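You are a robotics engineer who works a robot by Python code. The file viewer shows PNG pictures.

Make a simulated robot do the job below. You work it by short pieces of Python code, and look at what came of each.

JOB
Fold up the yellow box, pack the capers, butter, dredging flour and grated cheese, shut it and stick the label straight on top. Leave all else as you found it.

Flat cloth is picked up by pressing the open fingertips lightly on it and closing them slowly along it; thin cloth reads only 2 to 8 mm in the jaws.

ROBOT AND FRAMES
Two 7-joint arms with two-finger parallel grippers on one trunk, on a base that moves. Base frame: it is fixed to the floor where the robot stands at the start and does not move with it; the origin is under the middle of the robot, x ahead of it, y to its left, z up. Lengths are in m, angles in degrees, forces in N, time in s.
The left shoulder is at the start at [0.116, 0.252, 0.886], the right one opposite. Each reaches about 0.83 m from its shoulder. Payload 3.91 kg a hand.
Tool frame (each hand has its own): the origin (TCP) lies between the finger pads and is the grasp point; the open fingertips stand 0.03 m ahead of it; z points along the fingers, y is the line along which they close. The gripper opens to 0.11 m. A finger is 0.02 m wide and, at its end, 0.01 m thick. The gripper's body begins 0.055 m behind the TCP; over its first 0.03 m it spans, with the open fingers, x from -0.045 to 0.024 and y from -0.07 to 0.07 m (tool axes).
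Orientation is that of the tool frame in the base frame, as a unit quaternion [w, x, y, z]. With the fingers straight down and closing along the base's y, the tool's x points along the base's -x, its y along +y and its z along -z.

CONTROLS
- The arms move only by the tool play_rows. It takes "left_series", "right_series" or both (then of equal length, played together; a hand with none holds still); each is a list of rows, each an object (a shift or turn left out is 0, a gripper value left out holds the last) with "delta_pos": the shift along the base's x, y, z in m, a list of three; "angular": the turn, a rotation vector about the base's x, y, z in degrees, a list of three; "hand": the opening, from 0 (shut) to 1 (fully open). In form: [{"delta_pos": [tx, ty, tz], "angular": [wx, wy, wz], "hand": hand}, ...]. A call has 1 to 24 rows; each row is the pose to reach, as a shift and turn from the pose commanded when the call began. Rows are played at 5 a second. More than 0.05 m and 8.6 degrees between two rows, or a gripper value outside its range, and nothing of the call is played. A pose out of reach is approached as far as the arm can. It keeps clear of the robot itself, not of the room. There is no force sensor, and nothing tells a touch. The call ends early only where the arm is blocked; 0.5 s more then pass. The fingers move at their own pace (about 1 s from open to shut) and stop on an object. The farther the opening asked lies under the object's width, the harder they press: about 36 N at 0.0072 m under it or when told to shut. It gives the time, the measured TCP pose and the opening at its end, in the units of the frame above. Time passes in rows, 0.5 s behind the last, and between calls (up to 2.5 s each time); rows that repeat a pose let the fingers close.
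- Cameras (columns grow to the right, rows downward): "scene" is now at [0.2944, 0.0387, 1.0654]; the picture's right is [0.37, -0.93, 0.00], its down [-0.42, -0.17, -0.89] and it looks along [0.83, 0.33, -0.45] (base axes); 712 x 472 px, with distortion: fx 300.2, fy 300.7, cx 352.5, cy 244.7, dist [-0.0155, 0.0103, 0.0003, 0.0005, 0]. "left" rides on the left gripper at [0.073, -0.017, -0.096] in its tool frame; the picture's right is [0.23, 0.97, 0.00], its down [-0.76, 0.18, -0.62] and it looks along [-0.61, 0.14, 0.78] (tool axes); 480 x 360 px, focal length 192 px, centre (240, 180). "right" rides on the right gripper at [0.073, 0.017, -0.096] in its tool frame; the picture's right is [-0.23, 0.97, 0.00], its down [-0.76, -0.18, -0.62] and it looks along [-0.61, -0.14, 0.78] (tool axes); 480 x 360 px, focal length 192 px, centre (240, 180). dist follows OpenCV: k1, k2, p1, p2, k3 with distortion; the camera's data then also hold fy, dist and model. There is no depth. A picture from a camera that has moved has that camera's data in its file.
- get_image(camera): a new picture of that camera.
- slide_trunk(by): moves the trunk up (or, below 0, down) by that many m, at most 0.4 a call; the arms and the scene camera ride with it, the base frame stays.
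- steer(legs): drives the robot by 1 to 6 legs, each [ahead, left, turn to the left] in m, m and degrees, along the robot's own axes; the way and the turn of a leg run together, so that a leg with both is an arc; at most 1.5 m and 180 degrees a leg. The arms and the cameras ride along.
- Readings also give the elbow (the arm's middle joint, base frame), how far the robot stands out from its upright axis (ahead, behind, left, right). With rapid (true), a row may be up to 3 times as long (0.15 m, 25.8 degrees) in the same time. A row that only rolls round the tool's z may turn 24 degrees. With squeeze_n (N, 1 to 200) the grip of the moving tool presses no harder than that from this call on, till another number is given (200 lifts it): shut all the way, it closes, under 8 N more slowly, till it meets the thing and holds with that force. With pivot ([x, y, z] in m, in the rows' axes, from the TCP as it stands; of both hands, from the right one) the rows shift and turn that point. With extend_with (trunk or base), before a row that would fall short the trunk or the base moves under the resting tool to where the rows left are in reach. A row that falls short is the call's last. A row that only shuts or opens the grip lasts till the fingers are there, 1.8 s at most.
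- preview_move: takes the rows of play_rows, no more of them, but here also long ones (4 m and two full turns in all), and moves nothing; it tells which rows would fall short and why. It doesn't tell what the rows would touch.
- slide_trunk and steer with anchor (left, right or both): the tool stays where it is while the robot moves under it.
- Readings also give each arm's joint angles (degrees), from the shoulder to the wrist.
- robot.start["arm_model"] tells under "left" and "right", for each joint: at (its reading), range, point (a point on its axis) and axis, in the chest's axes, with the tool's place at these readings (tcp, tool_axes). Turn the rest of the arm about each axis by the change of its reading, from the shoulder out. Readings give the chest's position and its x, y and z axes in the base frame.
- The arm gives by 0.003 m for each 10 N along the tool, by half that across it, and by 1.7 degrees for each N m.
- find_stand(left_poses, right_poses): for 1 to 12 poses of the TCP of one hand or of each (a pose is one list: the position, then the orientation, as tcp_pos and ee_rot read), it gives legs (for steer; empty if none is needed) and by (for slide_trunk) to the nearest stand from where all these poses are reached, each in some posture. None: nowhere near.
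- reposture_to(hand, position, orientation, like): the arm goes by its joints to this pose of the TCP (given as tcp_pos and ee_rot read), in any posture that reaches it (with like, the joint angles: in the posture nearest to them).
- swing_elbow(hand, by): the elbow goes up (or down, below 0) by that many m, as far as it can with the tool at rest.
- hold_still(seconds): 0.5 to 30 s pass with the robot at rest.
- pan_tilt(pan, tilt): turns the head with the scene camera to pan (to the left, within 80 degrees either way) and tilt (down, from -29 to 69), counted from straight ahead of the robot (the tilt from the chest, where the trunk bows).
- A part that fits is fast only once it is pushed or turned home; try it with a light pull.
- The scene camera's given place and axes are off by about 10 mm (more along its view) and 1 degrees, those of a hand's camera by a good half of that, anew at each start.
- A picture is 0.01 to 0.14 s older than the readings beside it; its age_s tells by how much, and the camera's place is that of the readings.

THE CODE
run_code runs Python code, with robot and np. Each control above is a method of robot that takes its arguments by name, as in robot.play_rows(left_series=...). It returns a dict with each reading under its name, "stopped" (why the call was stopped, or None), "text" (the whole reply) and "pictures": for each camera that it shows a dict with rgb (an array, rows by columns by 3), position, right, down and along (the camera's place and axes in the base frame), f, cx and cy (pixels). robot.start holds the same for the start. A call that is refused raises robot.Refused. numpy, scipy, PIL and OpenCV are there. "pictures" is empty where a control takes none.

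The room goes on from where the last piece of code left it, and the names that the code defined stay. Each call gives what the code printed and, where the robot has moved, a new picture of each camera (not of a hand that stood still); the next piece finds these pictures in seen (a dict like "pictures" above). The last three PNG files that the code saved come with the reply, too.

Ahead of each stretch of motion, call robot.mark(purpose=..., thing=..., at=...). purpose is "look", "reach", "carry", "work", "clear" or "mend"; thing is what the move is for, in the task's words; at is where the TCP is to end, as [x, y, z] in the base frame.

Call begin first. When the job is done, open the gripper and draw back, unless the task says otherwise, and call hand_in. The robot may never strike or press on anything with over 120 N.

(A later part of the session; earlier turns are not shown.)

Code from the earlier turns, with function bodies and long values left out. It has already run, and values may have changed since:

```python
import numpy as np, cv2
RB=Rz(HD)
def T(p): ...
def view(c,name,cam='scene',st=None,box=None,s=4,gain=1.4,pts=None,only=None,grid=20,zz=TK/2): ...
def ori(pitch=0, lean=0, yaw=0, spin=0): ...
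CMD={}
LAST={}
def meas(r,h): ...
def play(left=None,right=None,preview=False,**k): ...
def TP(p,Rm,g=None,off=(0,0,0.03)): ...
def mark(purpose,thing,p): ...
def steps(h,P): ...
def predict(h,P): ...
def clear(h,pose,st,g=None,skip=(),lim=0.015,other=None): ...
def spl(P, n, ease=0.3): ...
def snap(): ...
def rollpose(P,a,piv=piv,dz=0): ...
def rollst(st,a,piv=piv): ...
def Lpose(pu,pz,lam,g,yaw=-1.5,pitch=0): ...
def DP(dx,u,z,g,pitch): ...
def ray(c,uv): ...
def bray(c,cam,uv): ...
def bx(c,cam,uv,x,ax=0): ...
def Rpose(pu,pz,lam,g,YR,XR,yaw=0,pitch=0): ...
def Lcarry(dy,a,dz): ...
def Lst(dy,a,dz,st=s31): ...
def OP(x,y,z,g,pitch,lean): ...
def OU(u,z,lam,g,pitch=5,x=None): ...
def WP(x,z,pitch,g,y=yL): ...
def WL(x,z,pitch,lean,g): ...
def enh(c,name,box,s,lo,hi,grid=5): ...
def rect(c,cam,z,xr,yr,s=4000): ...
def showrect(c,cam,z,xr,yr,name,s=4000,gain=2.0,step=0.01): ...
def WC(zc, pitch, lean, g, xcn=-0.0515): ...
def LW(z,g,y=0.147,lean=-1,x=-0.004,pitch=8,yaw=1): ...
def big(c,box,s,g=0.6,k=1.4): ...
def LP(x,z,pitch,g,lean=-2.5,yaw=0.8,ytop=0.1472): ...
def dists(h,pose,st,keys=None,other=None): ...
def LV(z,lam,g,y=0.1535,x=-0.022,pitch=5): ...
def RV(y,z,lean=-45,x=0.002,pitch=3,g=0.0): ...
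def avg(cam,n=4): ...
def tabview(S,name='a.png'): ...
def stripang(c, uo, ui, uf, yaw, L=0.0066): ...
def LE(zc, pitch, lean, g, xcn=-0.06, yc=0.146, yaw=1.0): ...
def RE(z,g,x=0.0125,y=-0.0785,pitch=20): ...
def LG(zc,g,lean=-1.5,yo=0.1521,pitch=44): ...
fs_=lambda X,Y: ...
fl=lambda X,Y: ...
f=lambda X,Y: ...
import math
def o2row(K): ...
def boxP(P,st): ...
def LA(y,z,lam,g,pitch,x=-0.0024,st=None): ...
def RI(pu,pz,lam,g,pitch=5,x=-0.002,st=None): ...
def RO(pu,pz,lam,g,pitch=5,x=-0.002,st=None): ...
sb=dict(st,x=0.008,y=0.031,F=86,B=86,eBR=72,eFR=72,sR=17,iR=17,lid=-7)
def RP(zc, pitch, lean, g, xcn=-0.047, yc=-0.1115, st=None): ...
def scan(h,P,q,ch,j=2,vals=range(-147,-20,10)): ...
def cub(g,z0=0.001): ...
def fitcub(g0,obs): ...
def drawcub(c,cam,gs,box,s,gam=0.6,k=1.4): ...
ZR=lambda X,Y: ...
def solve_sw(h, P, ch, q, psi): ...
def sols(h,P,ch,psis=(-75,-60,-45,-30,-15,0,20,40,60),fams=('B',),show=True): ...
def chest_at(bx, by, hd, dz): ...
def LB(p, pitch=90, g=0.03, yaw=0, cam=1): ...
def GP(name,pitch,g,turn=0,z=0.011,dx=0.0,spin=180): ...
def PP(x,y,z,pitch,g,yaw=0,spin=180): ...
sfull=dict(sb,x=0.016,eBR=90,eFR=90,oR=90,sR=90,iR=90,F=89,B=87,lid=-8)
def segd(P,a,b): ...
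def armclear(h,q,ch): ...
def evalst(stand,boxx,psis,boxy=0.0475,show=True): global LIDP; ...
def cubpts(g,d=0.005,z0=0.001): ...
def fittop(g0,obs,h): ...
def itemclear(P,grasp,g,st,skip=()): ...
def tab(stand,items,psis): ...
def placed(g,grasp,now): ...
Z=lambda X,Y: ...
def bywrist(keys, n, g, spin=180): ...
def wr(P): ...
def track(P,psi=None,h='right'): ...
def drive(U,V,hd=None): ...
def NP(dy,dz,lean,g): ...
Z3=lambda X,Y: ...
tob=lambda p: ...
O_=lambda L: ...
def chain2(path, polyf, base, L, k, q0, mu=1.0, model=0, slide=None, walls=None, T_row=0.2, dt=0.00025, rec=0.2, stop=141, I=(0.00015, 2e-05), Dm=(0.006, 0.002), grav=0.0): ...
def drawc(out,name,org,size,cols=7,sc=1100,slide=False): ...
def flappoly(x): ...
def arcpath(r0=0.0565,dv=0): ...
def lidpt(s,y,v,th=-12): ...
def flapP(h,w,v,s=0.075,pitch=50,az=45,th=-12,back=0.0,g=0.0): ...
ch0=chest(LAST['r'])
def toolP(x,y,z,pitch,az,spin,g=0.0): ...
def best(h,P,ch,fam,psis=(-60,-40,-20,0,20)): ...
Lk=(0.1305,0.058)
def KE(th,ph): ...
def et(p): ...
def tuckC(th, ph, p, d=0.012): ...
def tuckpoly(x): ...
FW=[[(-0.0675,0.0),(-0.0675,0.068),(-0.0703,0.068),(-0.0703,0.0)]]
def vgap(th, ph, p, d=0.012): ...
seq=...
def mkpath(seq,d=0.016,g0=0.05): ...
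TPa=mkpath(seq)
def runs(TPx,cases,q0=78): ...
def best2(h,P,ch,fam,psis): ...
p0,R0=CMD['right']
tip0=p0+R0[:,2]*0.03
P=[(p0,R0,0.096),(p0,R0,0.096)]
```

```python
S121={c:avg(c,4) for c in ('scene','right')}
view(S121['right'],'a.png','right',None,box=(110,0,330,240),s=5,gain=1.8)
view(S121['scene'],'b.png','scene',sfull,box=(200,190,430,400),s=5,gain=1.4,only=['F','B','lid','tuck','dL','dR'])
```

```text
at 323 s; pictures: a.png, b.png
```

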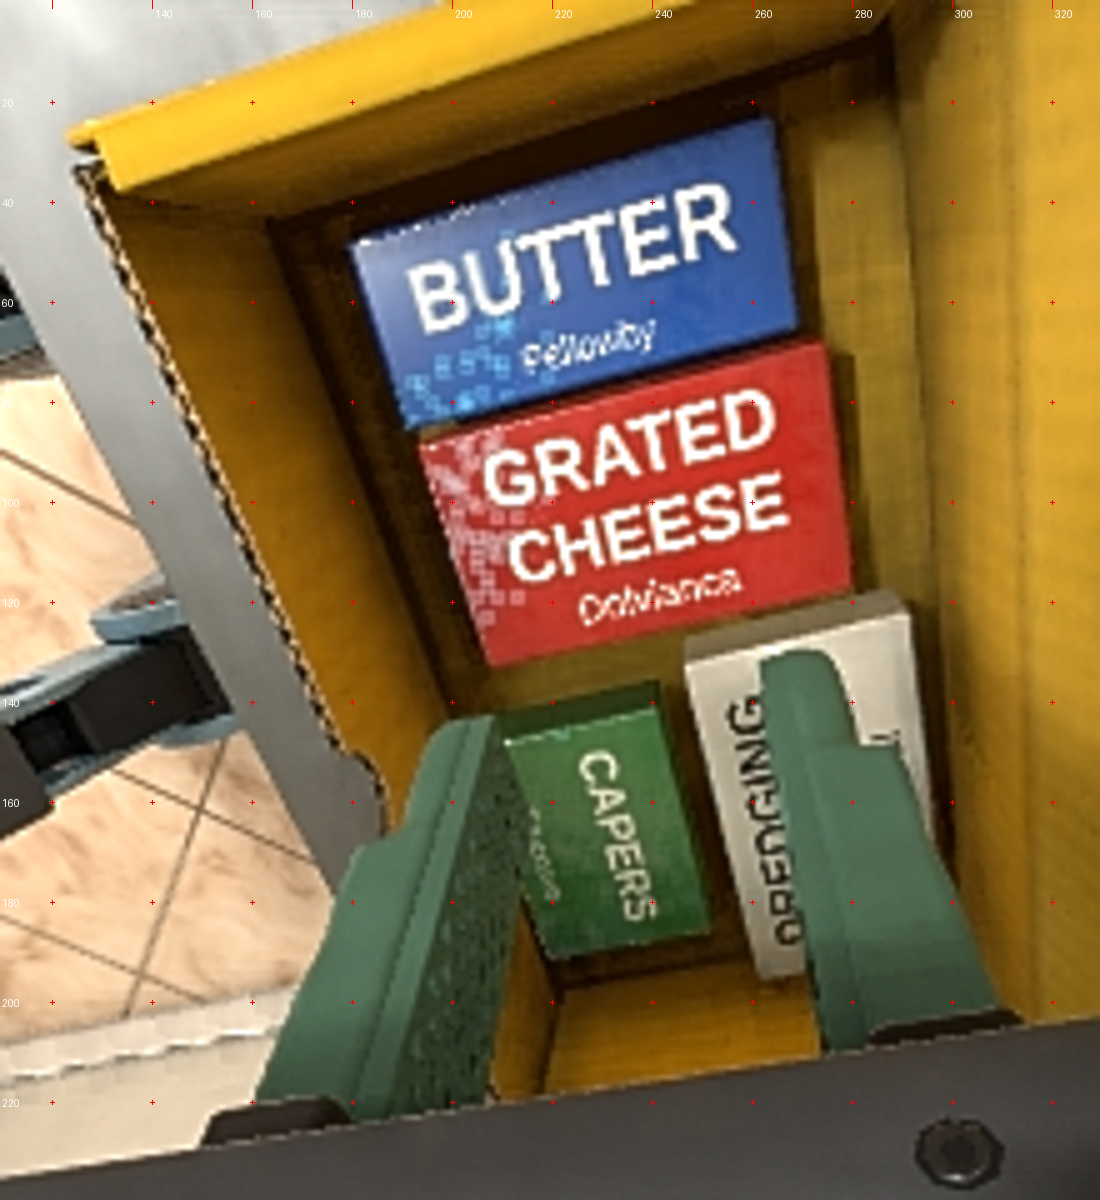

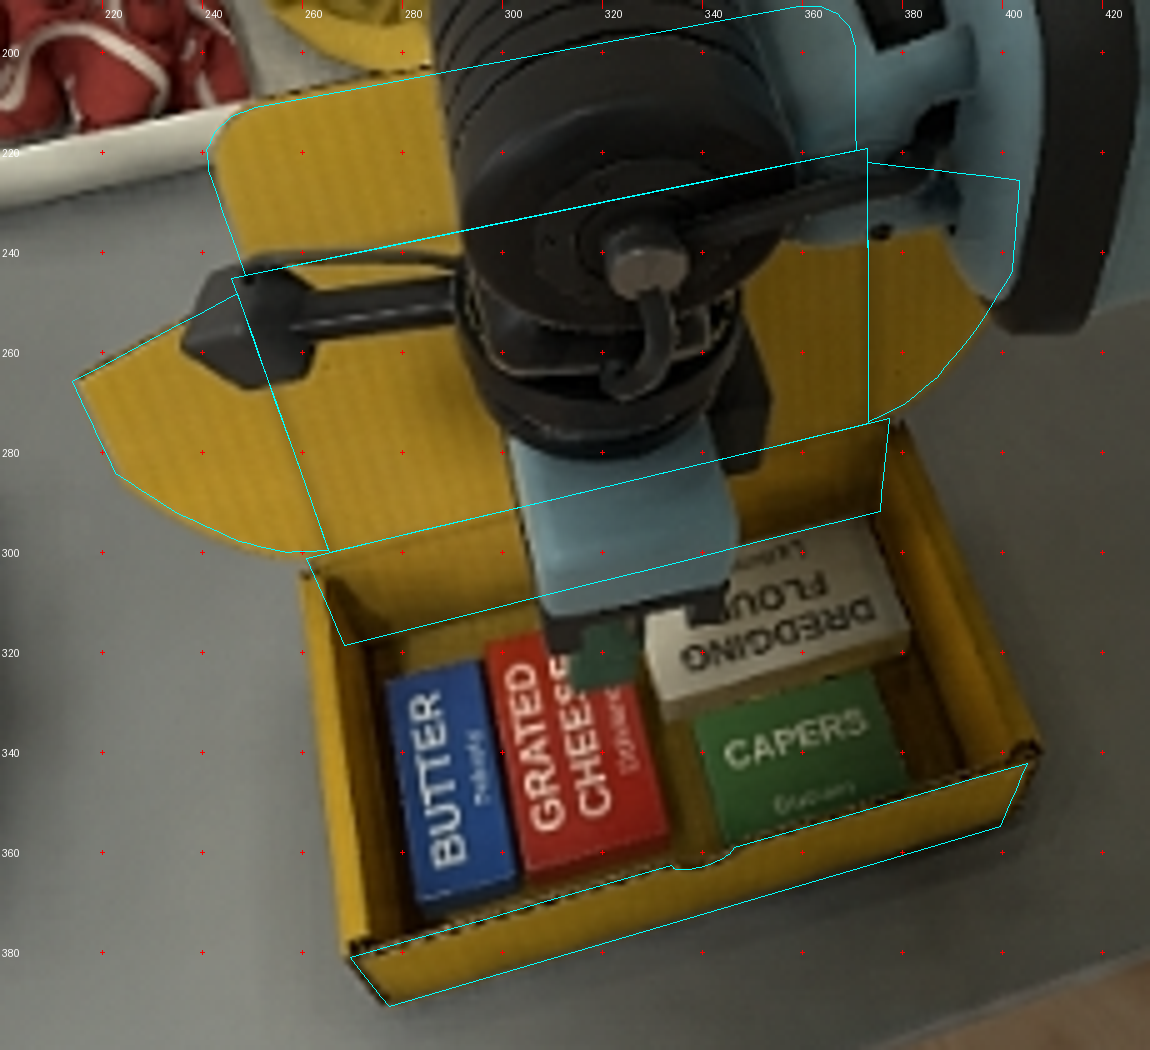

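```python
cur=LAST['r']['robot x, y, heading'];print(T([cur[0],cur[1],0]).round(4),cur[2])
mark('reach','dust flaps of the yellow box',CMD['right'][0]+[-0.1025,0,0])
r=drive(-0.49,0.108)
```

```text
[-0.3877  0.1099 -0.7988] 24.8
leg [-0.1023  0.0005  0.    ]
t 324.6 stopped None
  left tcp [-0.1074  0.3514  0.244 ] tip [-0.1003  0.336   0.2193] err mm [4.8 1.7 1.3] deg [ 0.6 -0.9  0.6] gap 0.0024 
     q [67.0, 72.8, -44.2, 132.1, 92.7, -67.9, 46.7] elbow [-0.36  0.67  0.34]
  right tcp [-0.0836  0.063   0.1489] tip [-0.0834  0.0661  0.1191] err mm [ 3.5  0.1 -0.8] deg [-0.1 -0.  -0.1] gap 0.0298 
     q [98.9, 26.5, -90.9, 111.5, -100.2, 82.3, -2.2] elbow [-0.13 -0.26  0.35]
base [-0.4883  0.1   ] 24.9 chest [-0.4672  0.105   0.4125]
at 325 s; pictures: scene, right, left
```

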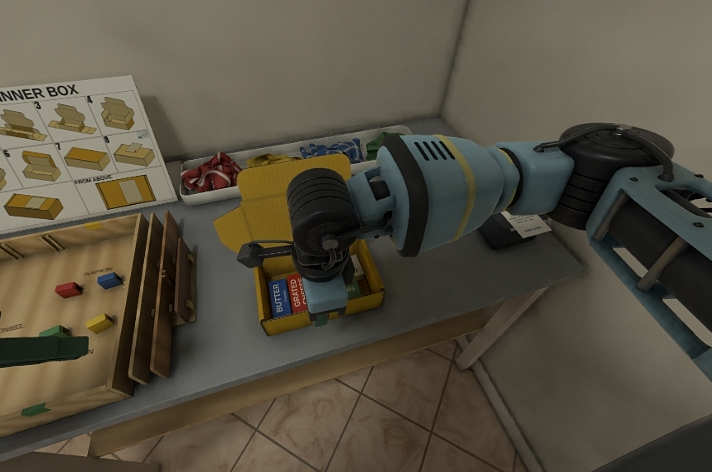

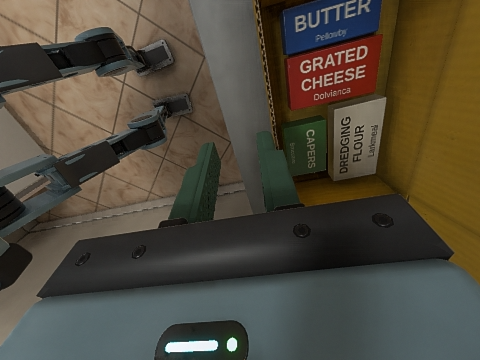

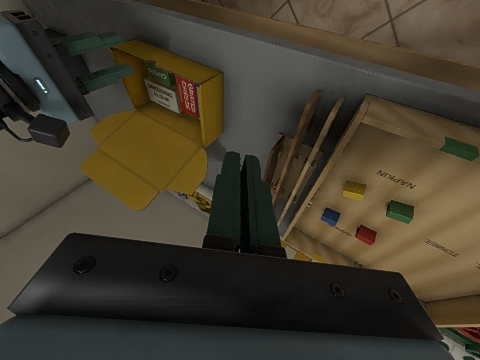

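```python
S122={c:avg(c,3) for c in ('scene','left')}
view(S122['scene'],'a.png','scene',sfull,box=(200,140,410,350),s=5,gain=1.4,only=['F','B','lid','tuck','dL','dR'])
view(S122['left'],'b.png','left',sfull,box=(70,30,240,220),s=5,gain=1.6,only=['F','B','lid','tuck','dL','dR'])
ERR={'right':np.array([0.0035,0.0005,0.0]),'left':np.array([0.0047,0.0017,0.0013])}
def adj(h,P): return [(x[0]-ERR[h],)+tuple(x[1:]) for x in P]
def cur(h,g): return (CMD[h][0]+ERR[h],CMD[h][1],g)
PR=spl([cur('right',0.03),boxP(TP([-0.04,-0.09,0.15],ori(26,0,68,180),0.01),sb),flapP('right',0.088,0.02,s=0.082,pitch=46),flapP('right',0.068,-0.022)],13,0.5)
PL=spl([cur('left',0.0),flapP('left',0.105,0.05,s=0.105,pitch=44,az=52),flapP('left',0.068,-0.022)],13,0.5)
for h,P in (('right',PR),('left',PL)):
    print(steps(h,adj(h,P)));predict(h,P)
    for x in P: print('  ',(x[0]+x[1][:,2]*.03).round(3),clear(h,x,sfull,lim=0.02))
play(left=adj('left',PL),right=adj('right',PR),preview=True);
```

```text
(np.float64(0.037), np.float64(7.5))
right err 0.0 margin [ 70.  54.  56.  26.  65.  36. 159.] step 6.0 end [ 82.  58. -74.  95. -95.  34. -13.] elbow end [-0.25 -0.41  0.32] y range -0.44 -0.28
   [-0.078  0.053  0.125] 
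   [-0.071  0.036  0.131] 
   [-0.061  0.015  0.138] 
   [-0.047 -0.008  0.145] 
   [-0.032 -0.032  0.149] 
   [-0.014 -0.057  0.151] 
   [ 0.008 -0.087  0.151] 
   [ 0.031 -0.117  0.152] 
   [ 0.055 -0.14   0.153] 
   [ 0.077 -0.152  0.153] 
   [ 0.097 -0.152  0.151] 
   [ 0.115 -0.144  0.144] dR:f-tip:19
   [ 0.129 -0.134  0.137] dR:f-:15
(np.float64(0.026), np.float64(8.2))
left err 0.0 margin [ 95.  59.  90.  15.  72.  45. 132.] step 8.0 end [ 72.  36. -57.  91.  64. -49.  -4.] elbow end [-0.22  0.54  0.25] y range 0.54 0.67
   [-0.088  0.331  0.219] 
   [-0.07   0.325  0.218] 
   [-0.05   0.318  0.216] 
   [-0.028  0.309  0.212] 
   [-0.005  0.3    0.207] 
   [0.019 0.289 0.2  ] 
   [0.042 0.278 0.193] 
   [0.063 0.267 0.185] 
   [0.083 0.257 0.177] 
   [0.1   0.247 0.166] 
   [0.115 0.238 0.155] dL:f-tip:19
   [0.127 0.23  0.145] dL:f-tip:17
   [0.136 0.224 0.137] dL:f-:15
every row is in reach
at 325 s; pictures: scene, a.png, b.png
```

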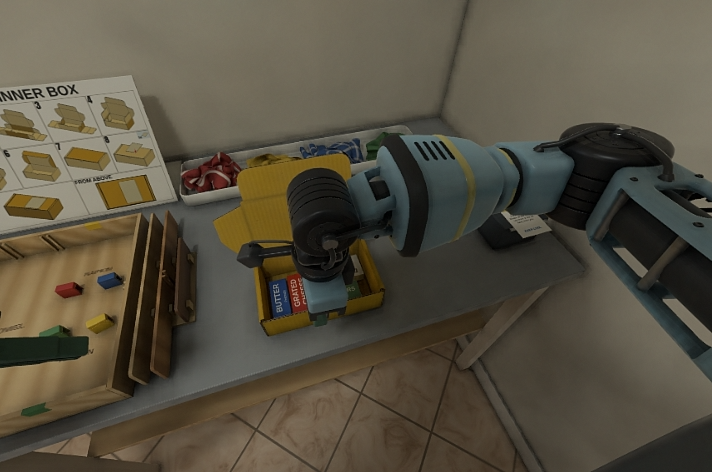

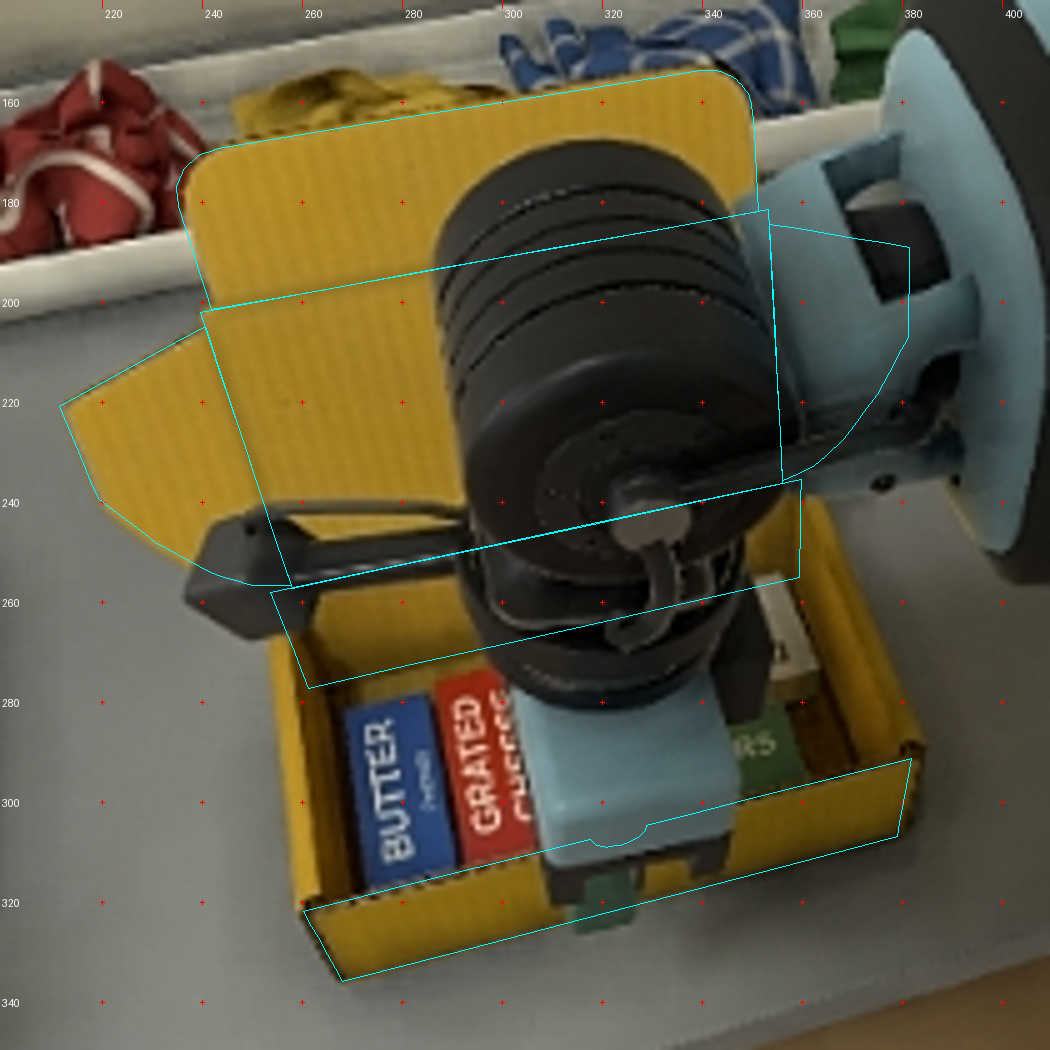

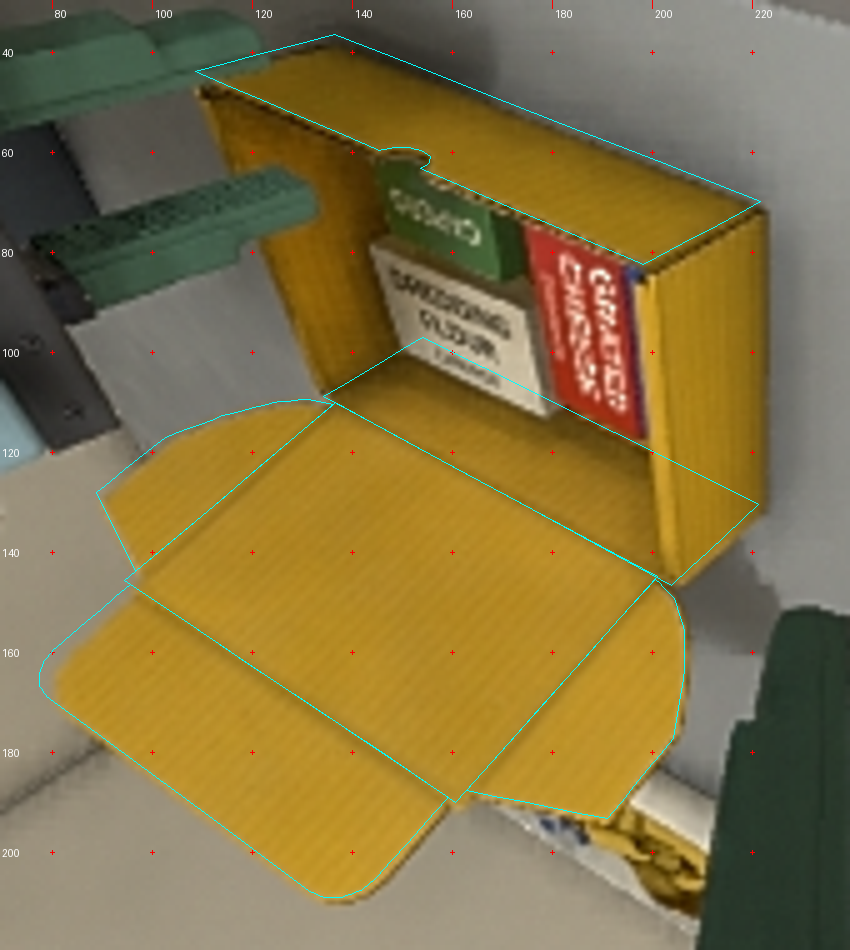

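```python
mark('reach','dust flaps of the yellow box',PR[-1][0])
r=play(left=adj('left',PL),right=adj('right',PR))
```

```text
t 327.7 stopped None
  left tcp [0.1197 0.2414 0.157 ] tip [0.1361 0.2249 0.1381] err mm [4.  2.  2.2] deg [-0.3 -1.   0.8] gap 0.0001 
     q [69.5, 35.0, -54.0, 92.2, 61.2, -49.3, -4.0] elbow [-0.23  0.54  0.24]
  right tcp [ 0.1139 -0.1502  0.1546] tip [ 0.1304 -0.1343  0.1352] err mm [ 5.2  0.5 -1.5] deg [-0.2  0.2  0.1] gap 0.0 
     q [82.5, 58.2, -75.7, 94.6, -95.2, 33.7, -12.0] elbow [-0.25 -0.41  0.32]
at 328 s; pictures: scene, right, left
```

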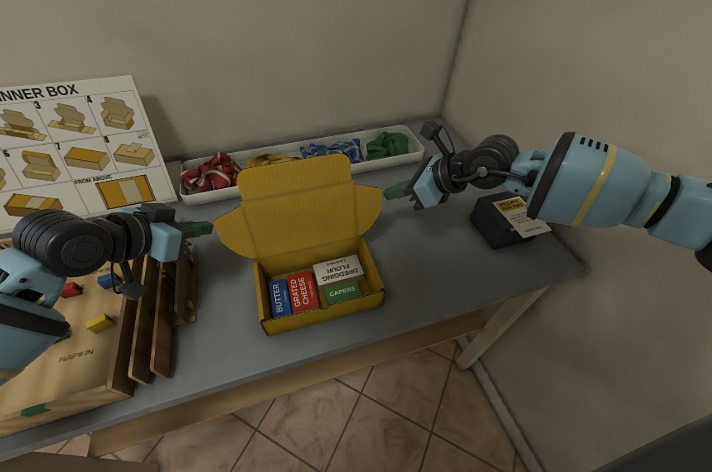

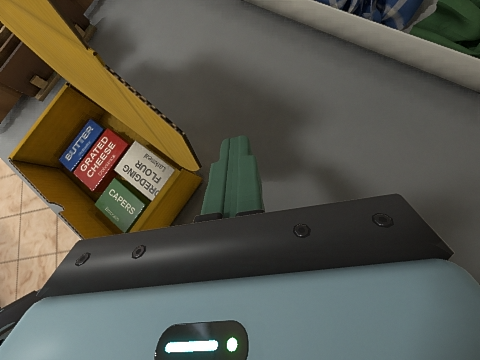

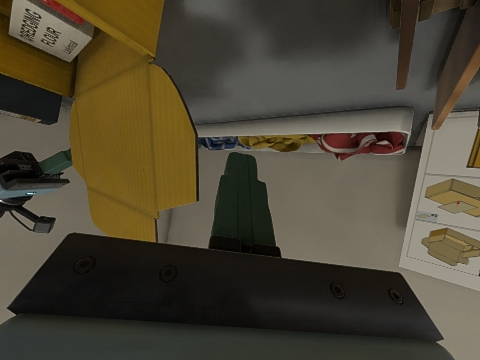

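```python
S123={c:avg(c,4) for c in ('scene','left','right')}
def tips(h):
    p,Rm=meas(LAST['r'],h);return np.array([p+Rm@[a,b,0.03] for a in (-.0097,.0097) for b in (-.0095,.0095)])
tp=np.vstack([tips('left'),tips('right')])
view(S123['scene'],'a.png','scene',sfull,box=(180,140,420,345),s=5,gain=1.4,only=['F','B','lid','tuck','dL','dR'],pts=tp)
view(S123['left'],'b.png','left',sfull,box=(30,0,300,260),s=4,gain=1.8,only=['B','lid','tuck','dL','dR'],pts=tp)
view(S123['right'],'c.png','right',sfull,box=(0,0,300,260),s=4,gain=1.6,only=['F','B','lid','tuck','dL','dR'],pts=tips('right'))
```

```text
at 328 s; pictures: a.png, b.png, c.png
```

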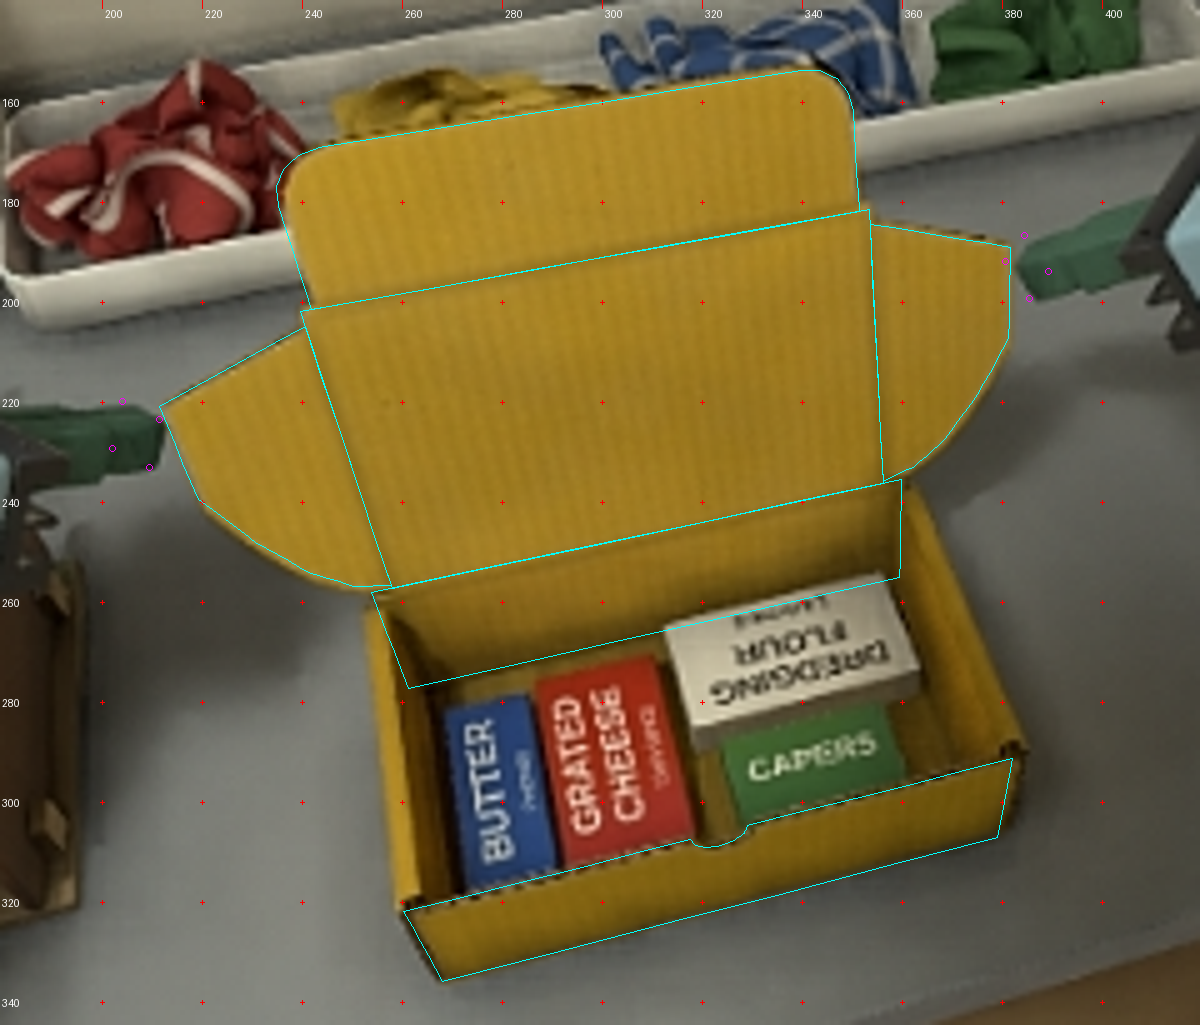

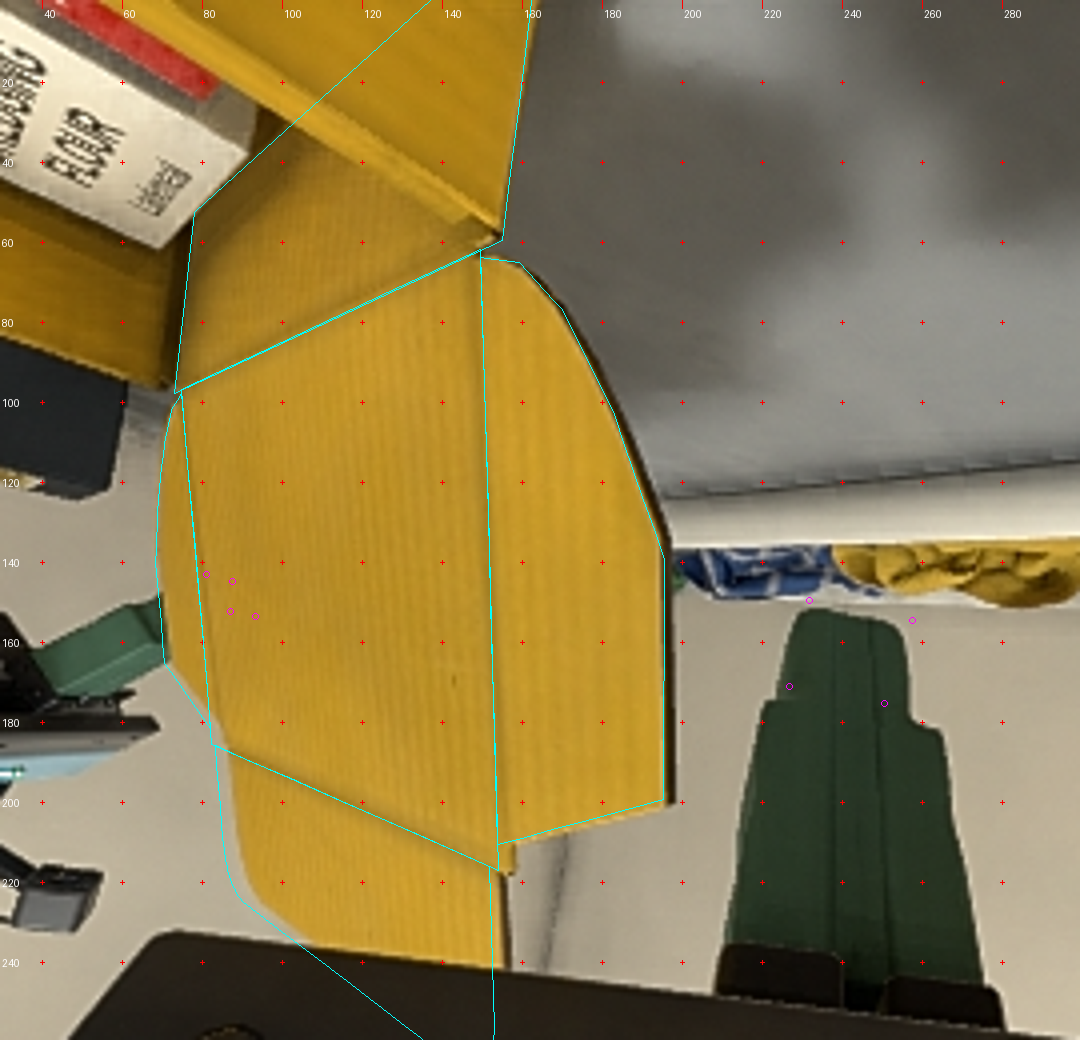

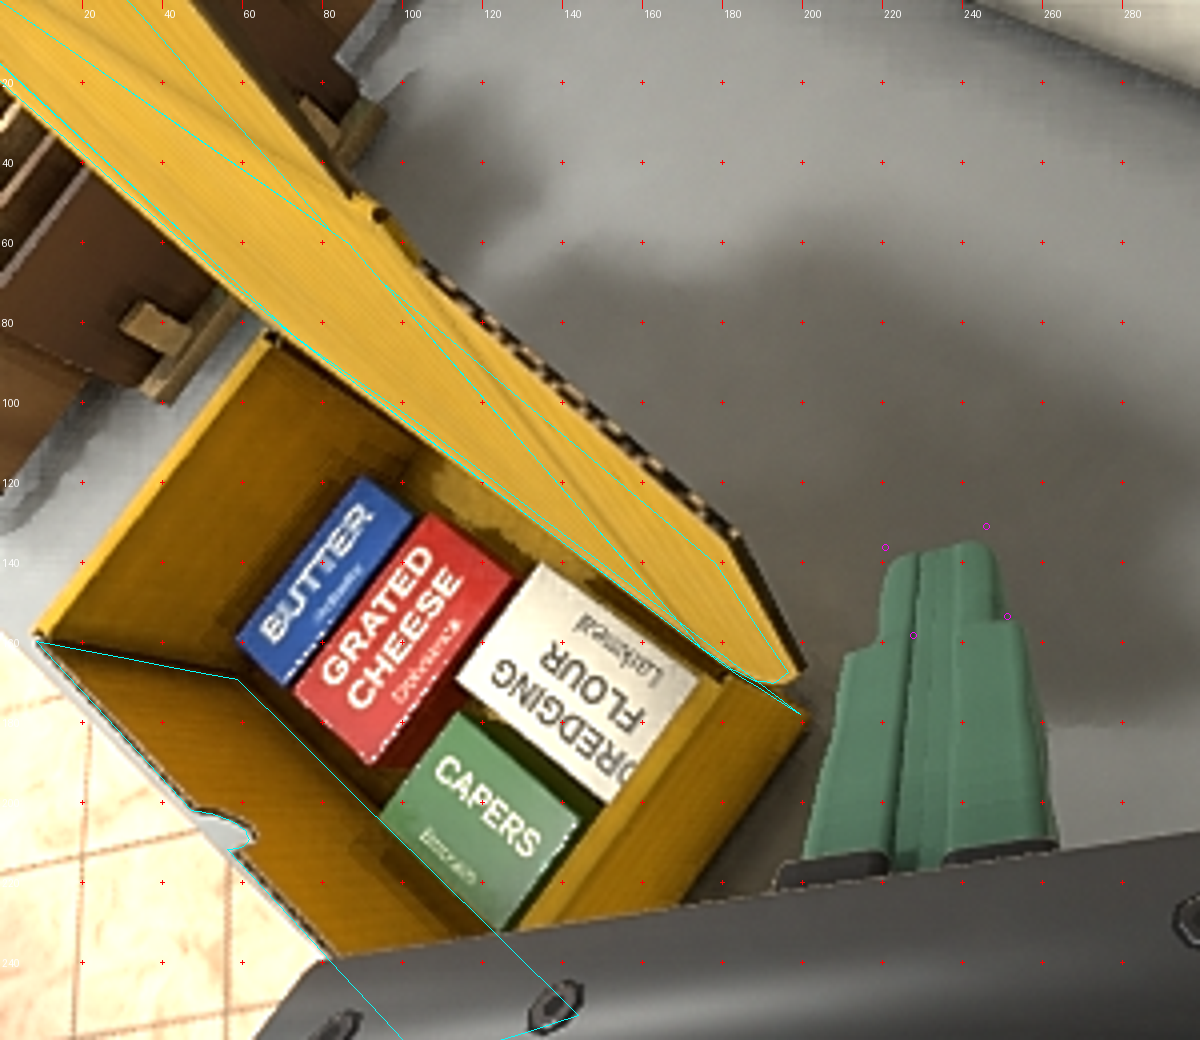

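```python
FQ=[(0.055,-0.021),(0.047,-0.012),(0.0443,0.0062),(0.0384,0.0237),(0.0287,0.0371),(0.0167,0.0445),(0.0014,0.046),(-0.014,0.0405),(-0.0255,0.030),(-0.031,0.0215)]
ERR['right']=np.array([0.0045,0.0005,-0.001])
PR=[flapP('right',w,v,th=-13) for w,v in FQ];PL=[flapP('left',w,v,th=-13) for w,v in FQ]
print(steps('right',adj('right',PR)),steps('left',adj('left',PL)));predict('right',PR);predict('left',PL)
print([clear('right',a,sfull,skip=('dR','lid'),other=b) for a,b in zip(PR,PL)])
mark('work','dust flaps of the yellow box',PR[-1][0])
r=play(left=adj('left',PL),right=adj('right',PR))
```

```text
(np.float64(0.018), np.float64(0.0)) (np.float64(0.018), np.float64(0.0))
right err 0.0 margin [ 88.  75.  71.  31.  42.  74. 155.] step 5.0 end [  78.   52.  -71.  108. -122.   41.   16.] elbow end [-0.23 -0.38  0.3 ] y range -0.42 -0.38
left err 0.0 margin [100.  49.  88.  37. 103.  58. 157.] step 5.0 end [ 70.  26. -59.  99.  47. -56.  13.] elbow end [-0.21  0.49  0.22] y range 0.49 0.54
['', '', '', '', '', '', '', '', '', '']
t 330.2 stopped None
  left tcp [0.0769 0.1442 0.1677] tip [0.0934 0.1277 0.1488] err mm [4.5 2.9 3.8] deg [-0.3 -1.   0.8] gap 0.0001 
     q [68.1, 26.1, -56.6, 100.5, 44.5, -56.5, 13.0] elbow [-0.21  0.49  0.22]
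  right tcp [ 0.0729 -0.0522  0.1662] tip [ 0.0896 -0.0363  0.1469] err mm [ 4.4 -1.3  0. ] deg [-0.  -0.1 -0.3] gap 0.0 
     q [81.7, 52.4, -75.7, 107.8, -121.8, 39.2, 18.5] elbow [-0.23 -0.39  0.31]
at 330 s; pictures: scene, right, left
```

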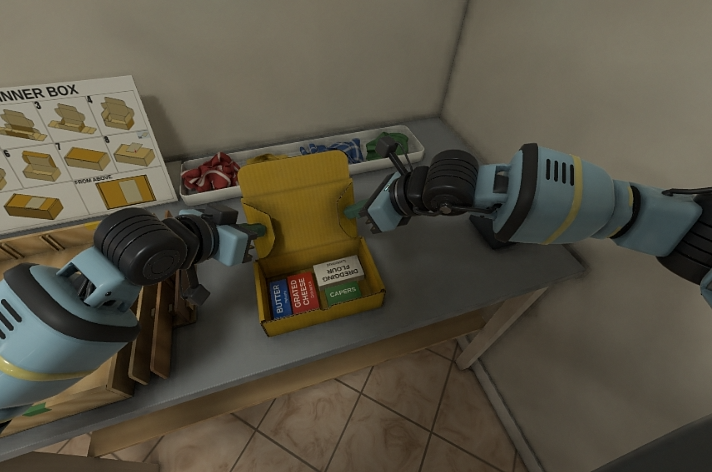

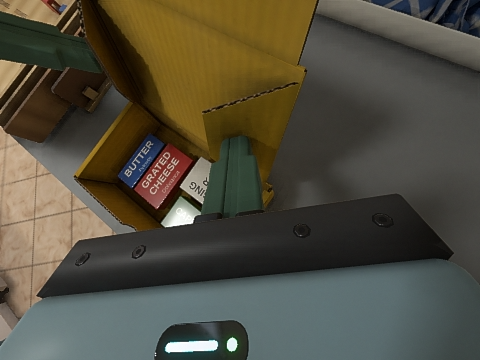

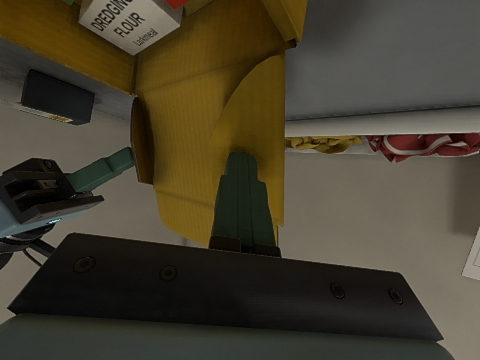

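```python
S124={c:avg(c,4) for c in ('scene','left','right')}
s1=dict(sfull,lid=-16,dL=130,dR=130)
view(S124['scene'],'a.png','scene',s1,box=(210,135,400,345),s=5,gain=1.4,only=['F','B','lid','tuck','dL','dR'])
view(S124['left'],'b.png','left',s1,box=(80,0,330,260),s=4,gain=2.2,only=['B','lid','tuck','dL','dR'])
view(S124['right'],'c.png','right',s1,box=(60,0,340,260),s=4,gain=1.6,only=['F','B','lid','tuck','dL','dR'])
```

```text
at 330 s; pictures: a.png, b.png, c.png
```

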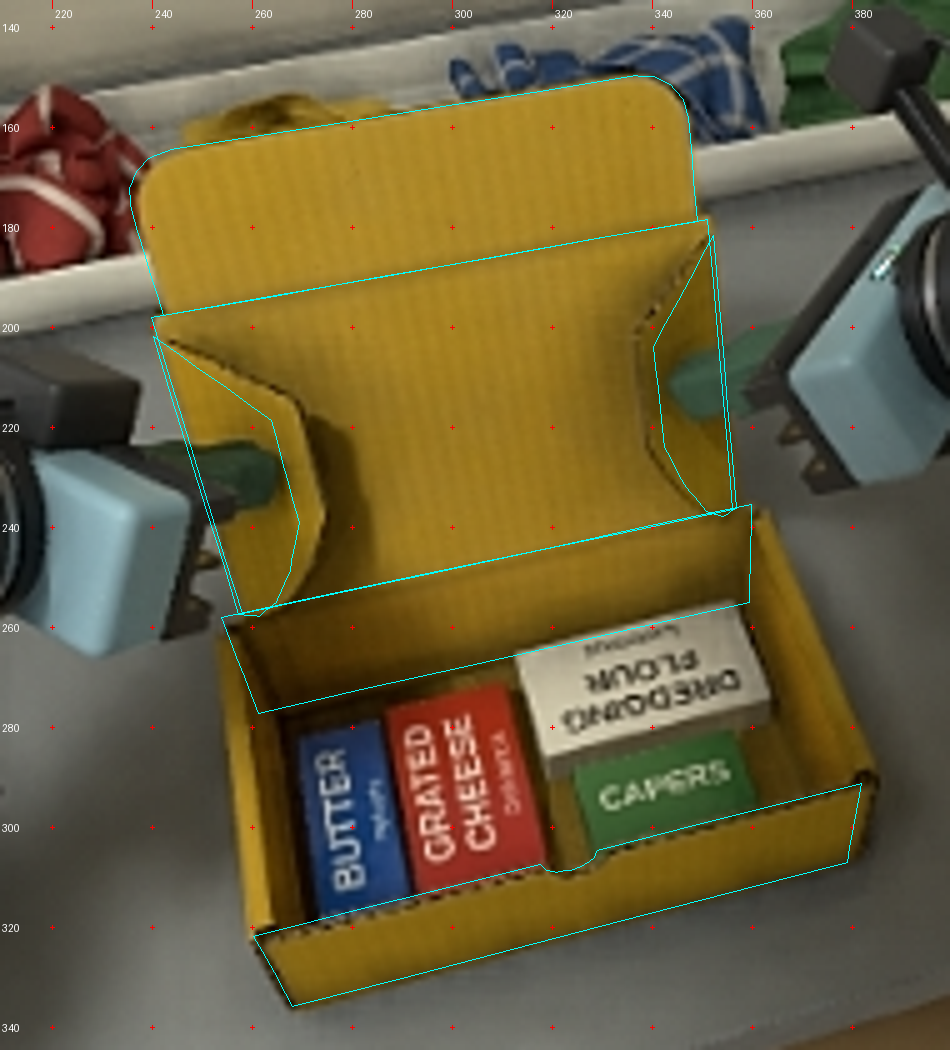

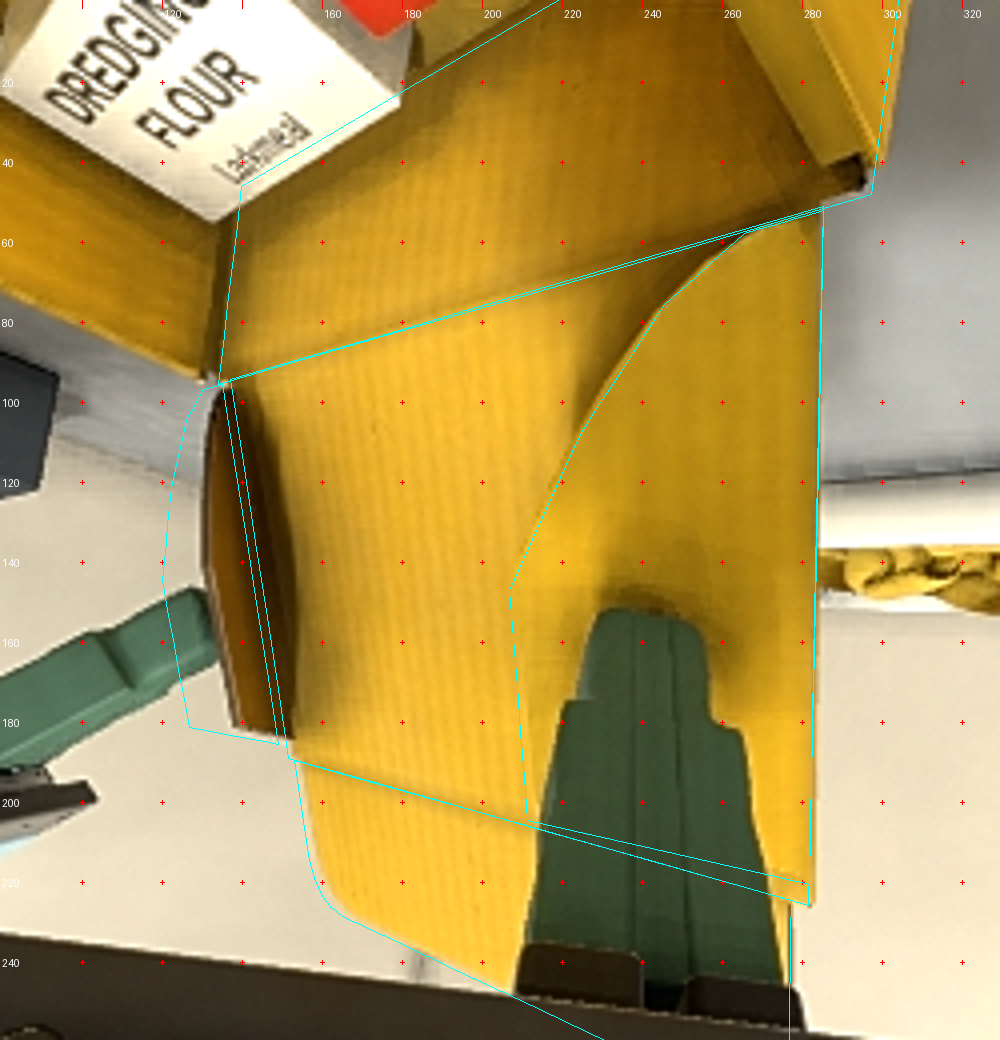

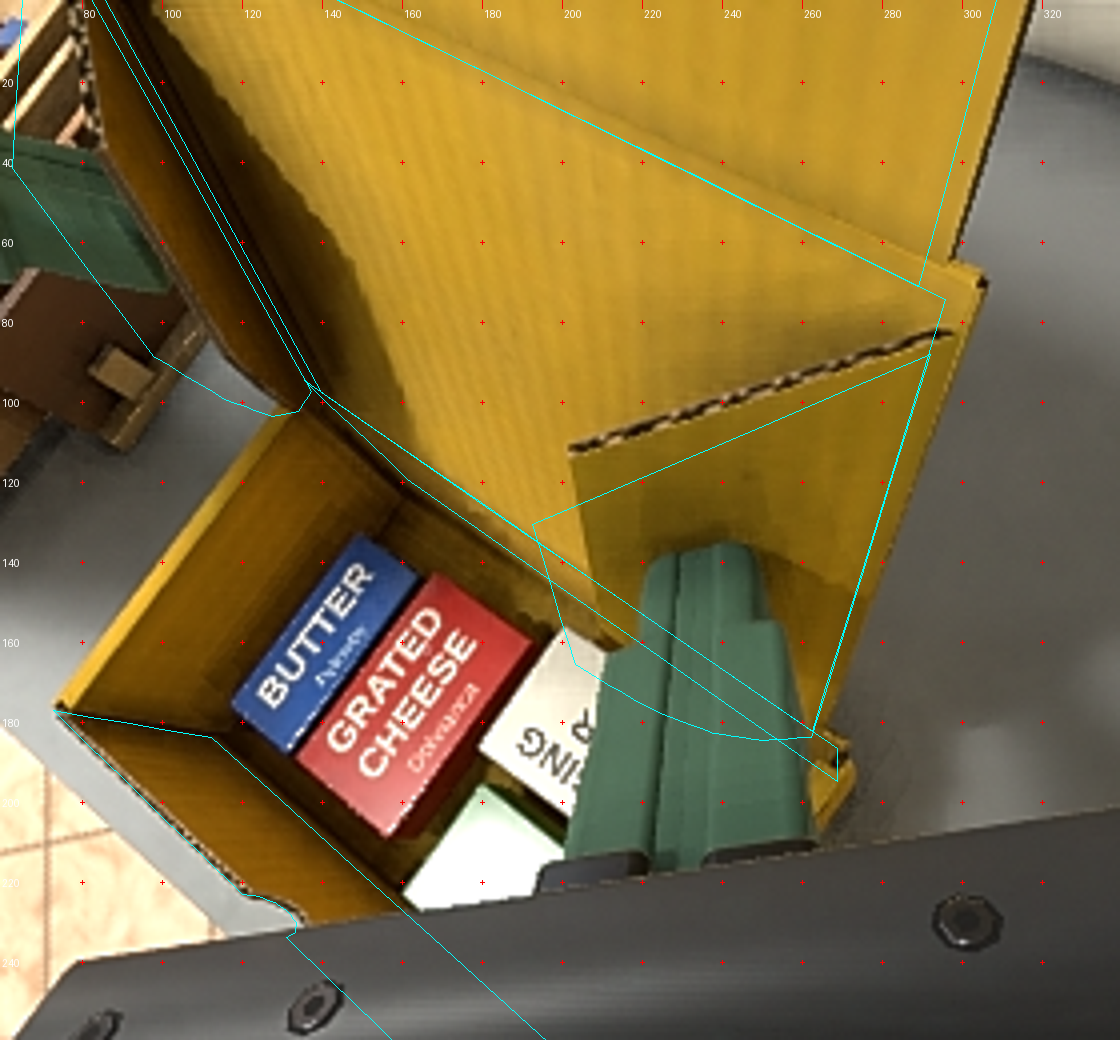

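```python
def tuckP(x,y=0.0,st=None):
    cx,cz,p,g=x;e,t=et(p);c=np.array([cx,cz])-t*g/2
    return boxP(TP([c[0],y,c[1]],ori(p,0,0,90),g),st or sb)
RET=[(-0.0235,0.032),(-0.009,0.043),(0.010,0.047),(0.029,0.046)]
PL=[flapP('left',w,v,th=-13) for w,v in RET];PR=[flapP('right',w,v,th=-13) for w,v in RET]
Cs=np.r_[tuckC(-14.5,0,66,0.016),66,0.05]+[0.003,0.015,0,0];print(Cs)
TS0=tuckP(Cs)
PL+=spl([PL[-1],boxP(TP([0.045,0.155,0.20],ori(54,0,-34,20),0.01),sb),boxP(TP([0.075,0.105,0.283],ori(60,0,-18,55),0.035),sb),TS0],12,0.5)
RS=boxP(TP([-0.02,-0.215,0.15],ori(55,0,45,180),0.0),sb)
PR+=spl([PR[-1],flapP('right',0.06,0.065,th=-13),RS],6,0.6)
s1=dict(sfull,lid=-11.5,dL=80,dR=80)
for h,P in (('right',PR),('left',PL)):
    print(steps(h,adj(h,P)));predict(h,P)
    for x in P: print('  ',(x[0]+x[1][:,2]*.03).round(3),clear(h,x,s1,lim=0.02))
play(left=adj('left',PL),right=adj('right',PR),preview=True);
```

```text
[ 0.1402  0.2689 66.      0.05  ]
(np.float64(0.022), np.float64(1.8))
right err 0.0 margin [ 89.  65.  72.  22.  42.  76. 154.] step 5.0 end [  68.   82.  -71.  122. -104.   20.   -3.] elbow end [-0.37 -0.47  0.37] y range -0.47 -0.39
   [ 0.079 -0.042  0.148] lid:f+tip:18 dR:f+:-8
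   [ 0.068 -0.056  0.151] dR:f+tip:-6
   [ 0.064 -0.075  0.152] dR:f-tip:-3
   [ 0.065 -0.094  0.151] dR:f-tip:14
   [ 0.059 -0.105  0.154] 
   [ 0.049 -0.12   0.156] 
   [ 0.035 -0.136  0.156] 
   [ 0.018 -0.151  0.154] 
   [ 0.003 -0.161  0.152] 
   [-0.007 -0.167  0.15 ] 
(np.float64(0.034), np.float64(8.8))
left err 0.0 margin [ 71.  24.  65.  25. 113.  34. 158.] step 7.0 end [ 99.   1. -82.  82.  15. -81. -11.] elbow end [-0.12  0.34  0.35] y range 0.34 0.56
   [0.083 0.134 0.148] lid:f+tip:18 dL:f+:-8
   [0.073 0.149 0.151] dL:f+tip:-6
   [0.069 0.168 0.152] dL:f-tip:-2
   [0.07  0.187 0.151] dL:f-tip:14
   [0.067 0.194 0.166] dL:f-tip:19
   [0.065 0.2   0.186] 
   [0.066 0.201 0.208] 
   [0.071 0.193 0.236] 
   [0.081 0.176 0.264] 
   [0.091 0.156 0.281] 
   [0.103 0.137 0.285] 
   [0.116 0.117 0.288] 
   [0.13  0.096 0.289] 
   [0.145 0.076 0.291] tuck:f-tip:10
   [0.157 0.058 0.291] tuck:f-tip:10
   [0.167 0.044 0.292] tuck:f-:13
every row is in reach
at 330 s; pictures: scene
```

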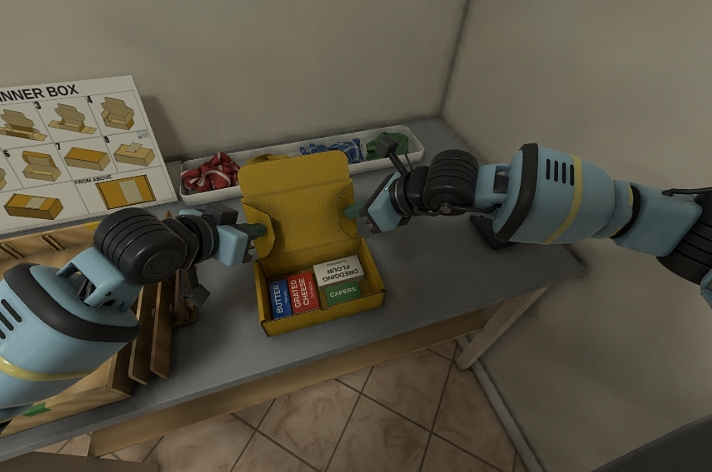

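```python
PR0=[flapP('right',w,v,th=-13) for w,v in RET]
for tip,p,az in (([0.03,-0.19,0.15],50,45),([0.03,-0.19,0.12],62,35),([0.02,-0.19,0.12],65,25),([0.0,-0.19,0.11],70,20)):
    RS=boxP(TP(tip,ori(p,0,az,180),0.0),sb);PR=PR0+spl([PR0[-1],RS],7,0.6);print(tip,p,az);predict('right',PR)
PL=[flapP('left',w,v,th=-13) for w,v in RET]
PL+=spl([PL[-1],boxP(TP([0.045,0.155,0.20],ori(54,0,-34,20),0.01),sb),boxP(TP([0.078,0.105,0.29],ori(60,0,-18,55),0.035),sb),TS0],13,0.5)
print(steps('left',adj('left',PL)),[clear('left',x,s1,lim=0.02) for x in PL[4:]])
```

```text
[0.03, -0.19, 0.15] 50 45
right err 0.0 margin [ 89.  76.  72.  30.  42.  76. 154.] step 4.0 end [  74.   71.  -70.  114. -105.   33.   -0.] elbow end [-0.32 -0.45  0.34] y range -0.45 -0.39
[0.03, -0.19, 0.12] 62 35
right err 0.0 margin [ 89.  77.  72.  27.  23.  76. 145.] step 8.0 end [  41.   66.  -44.  117. -141.   23.   25.] elbow end [-0.36 -0.44  0.27] y range -0.44 -0.39
[0.02, -0.19, 0.12] 65 25
right err 0.0 margin [ 87.  76.  72.  21.   6.  76. 132.] step 12.0 end [  21.   53.  -22.  123. -157.   35.   30.] elbow end [-0.4  -0.41  0.2 ] y range -0.44 -0.39
[0.0, -0.19, 0.11] 70 20
right err 0.0 margin [ 74.  55.  72.  18.   2.  76. 130.] step 20.0 end [   8.   32.   -5.  126. -157.   37.    9.] elbow end [-0.46 -0.32  0.12] y range -0.44 -0.32
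(np.float64(0.032), np.float64(7.6)) ['dL:f-tip:18', '', '', '', '', '', '', '', '', 'tuck:f-tip:19', 'tuck:f-tip:9', 'tuck:f-tip:10', 'tuck:f-:13']
at 330 s; pictures: none, as the robot has not moved
```

```python
RS=boxP(TP([0.035,-0.182,0.145],ori(50,0,45,180),0.0),sb);PR=PR0+spl([PR0[-1],RS],4,0.5);predict('right',PR)
mark('reach','tuck of the yellow box lid',PL[-1][0])
r=play(left=adj('left',PL),right=adj('right',PR))
```

```text
right err 0.0 margin [ 89.  77.  72.  30.  42.  76. 154.] step 4.0 end [  75.   69.  -71.  114. -107.   33.    2.] elbow end [-0.31 -0.44  0.33] y range -0.44 -0.39
t 334.0 stopped None
  left tcp [0.1401 0.0451 0.3043] tip [0.1677 0.044  0.2925] err mm [4.8 1.9 1.6] deg [-0.2 -0.8 -1.1] gap 0.0495 
     q [96.3, 1.4, -79.1, 83.1, 11.6, -80.5, -13.7] elbow [-0.13  0.34  0.34]
  right tcp [ 0.0304 -0.151   0.1632] tip [ 0.047  -0.1351  0.1439] err mm [ 3.3  0.6 -2.1] deg [ 0.   0.  -0.1] gap 0.0 
     q [80.1, 70.1, -77.5, 114.0, -107.5, 30.7, 3.5] elbow [-0.3  -0.45  0.34]
at 334 s; pictures: scene, right, left
```

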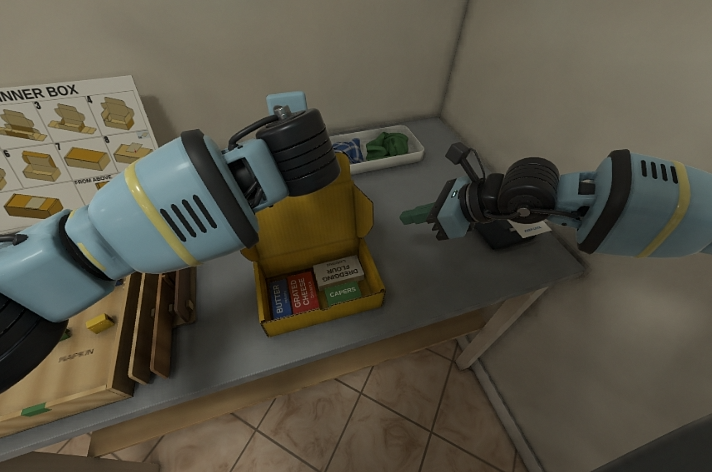

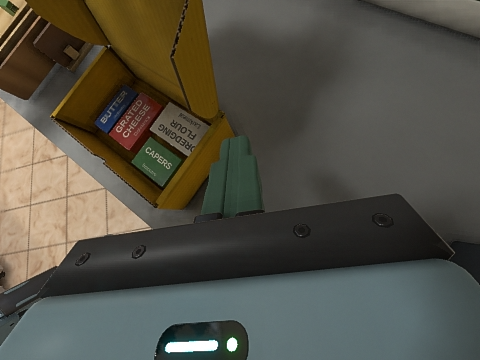

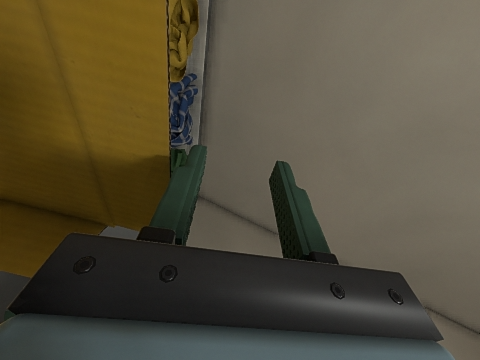

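```python
S125={c:avg(c,4) for c in ('scene','left','right')}
s1=dict(sfull,lid=-10,dL=78,dR=78)
view(S125['scene'],'a.png','scene',s1,box=(210,135,400,345),s=5,gain=1.4,only=['F','B','lid','tuck','dL','dR'])
view(S125['left'],'b.png','left',s1,box=(0,0,330,290),s=3.5,gain=2.0,only=['B','lid','tuck','dL','dR'])
view(S125['right'],'c.png','right',s1,box=(40,0,280,220),s=5,gain=1.6,only=['F','B','lid','tuck','dL','dR'])
```

```text
at 334 s; pictures: a.png, b.png, c.png
```

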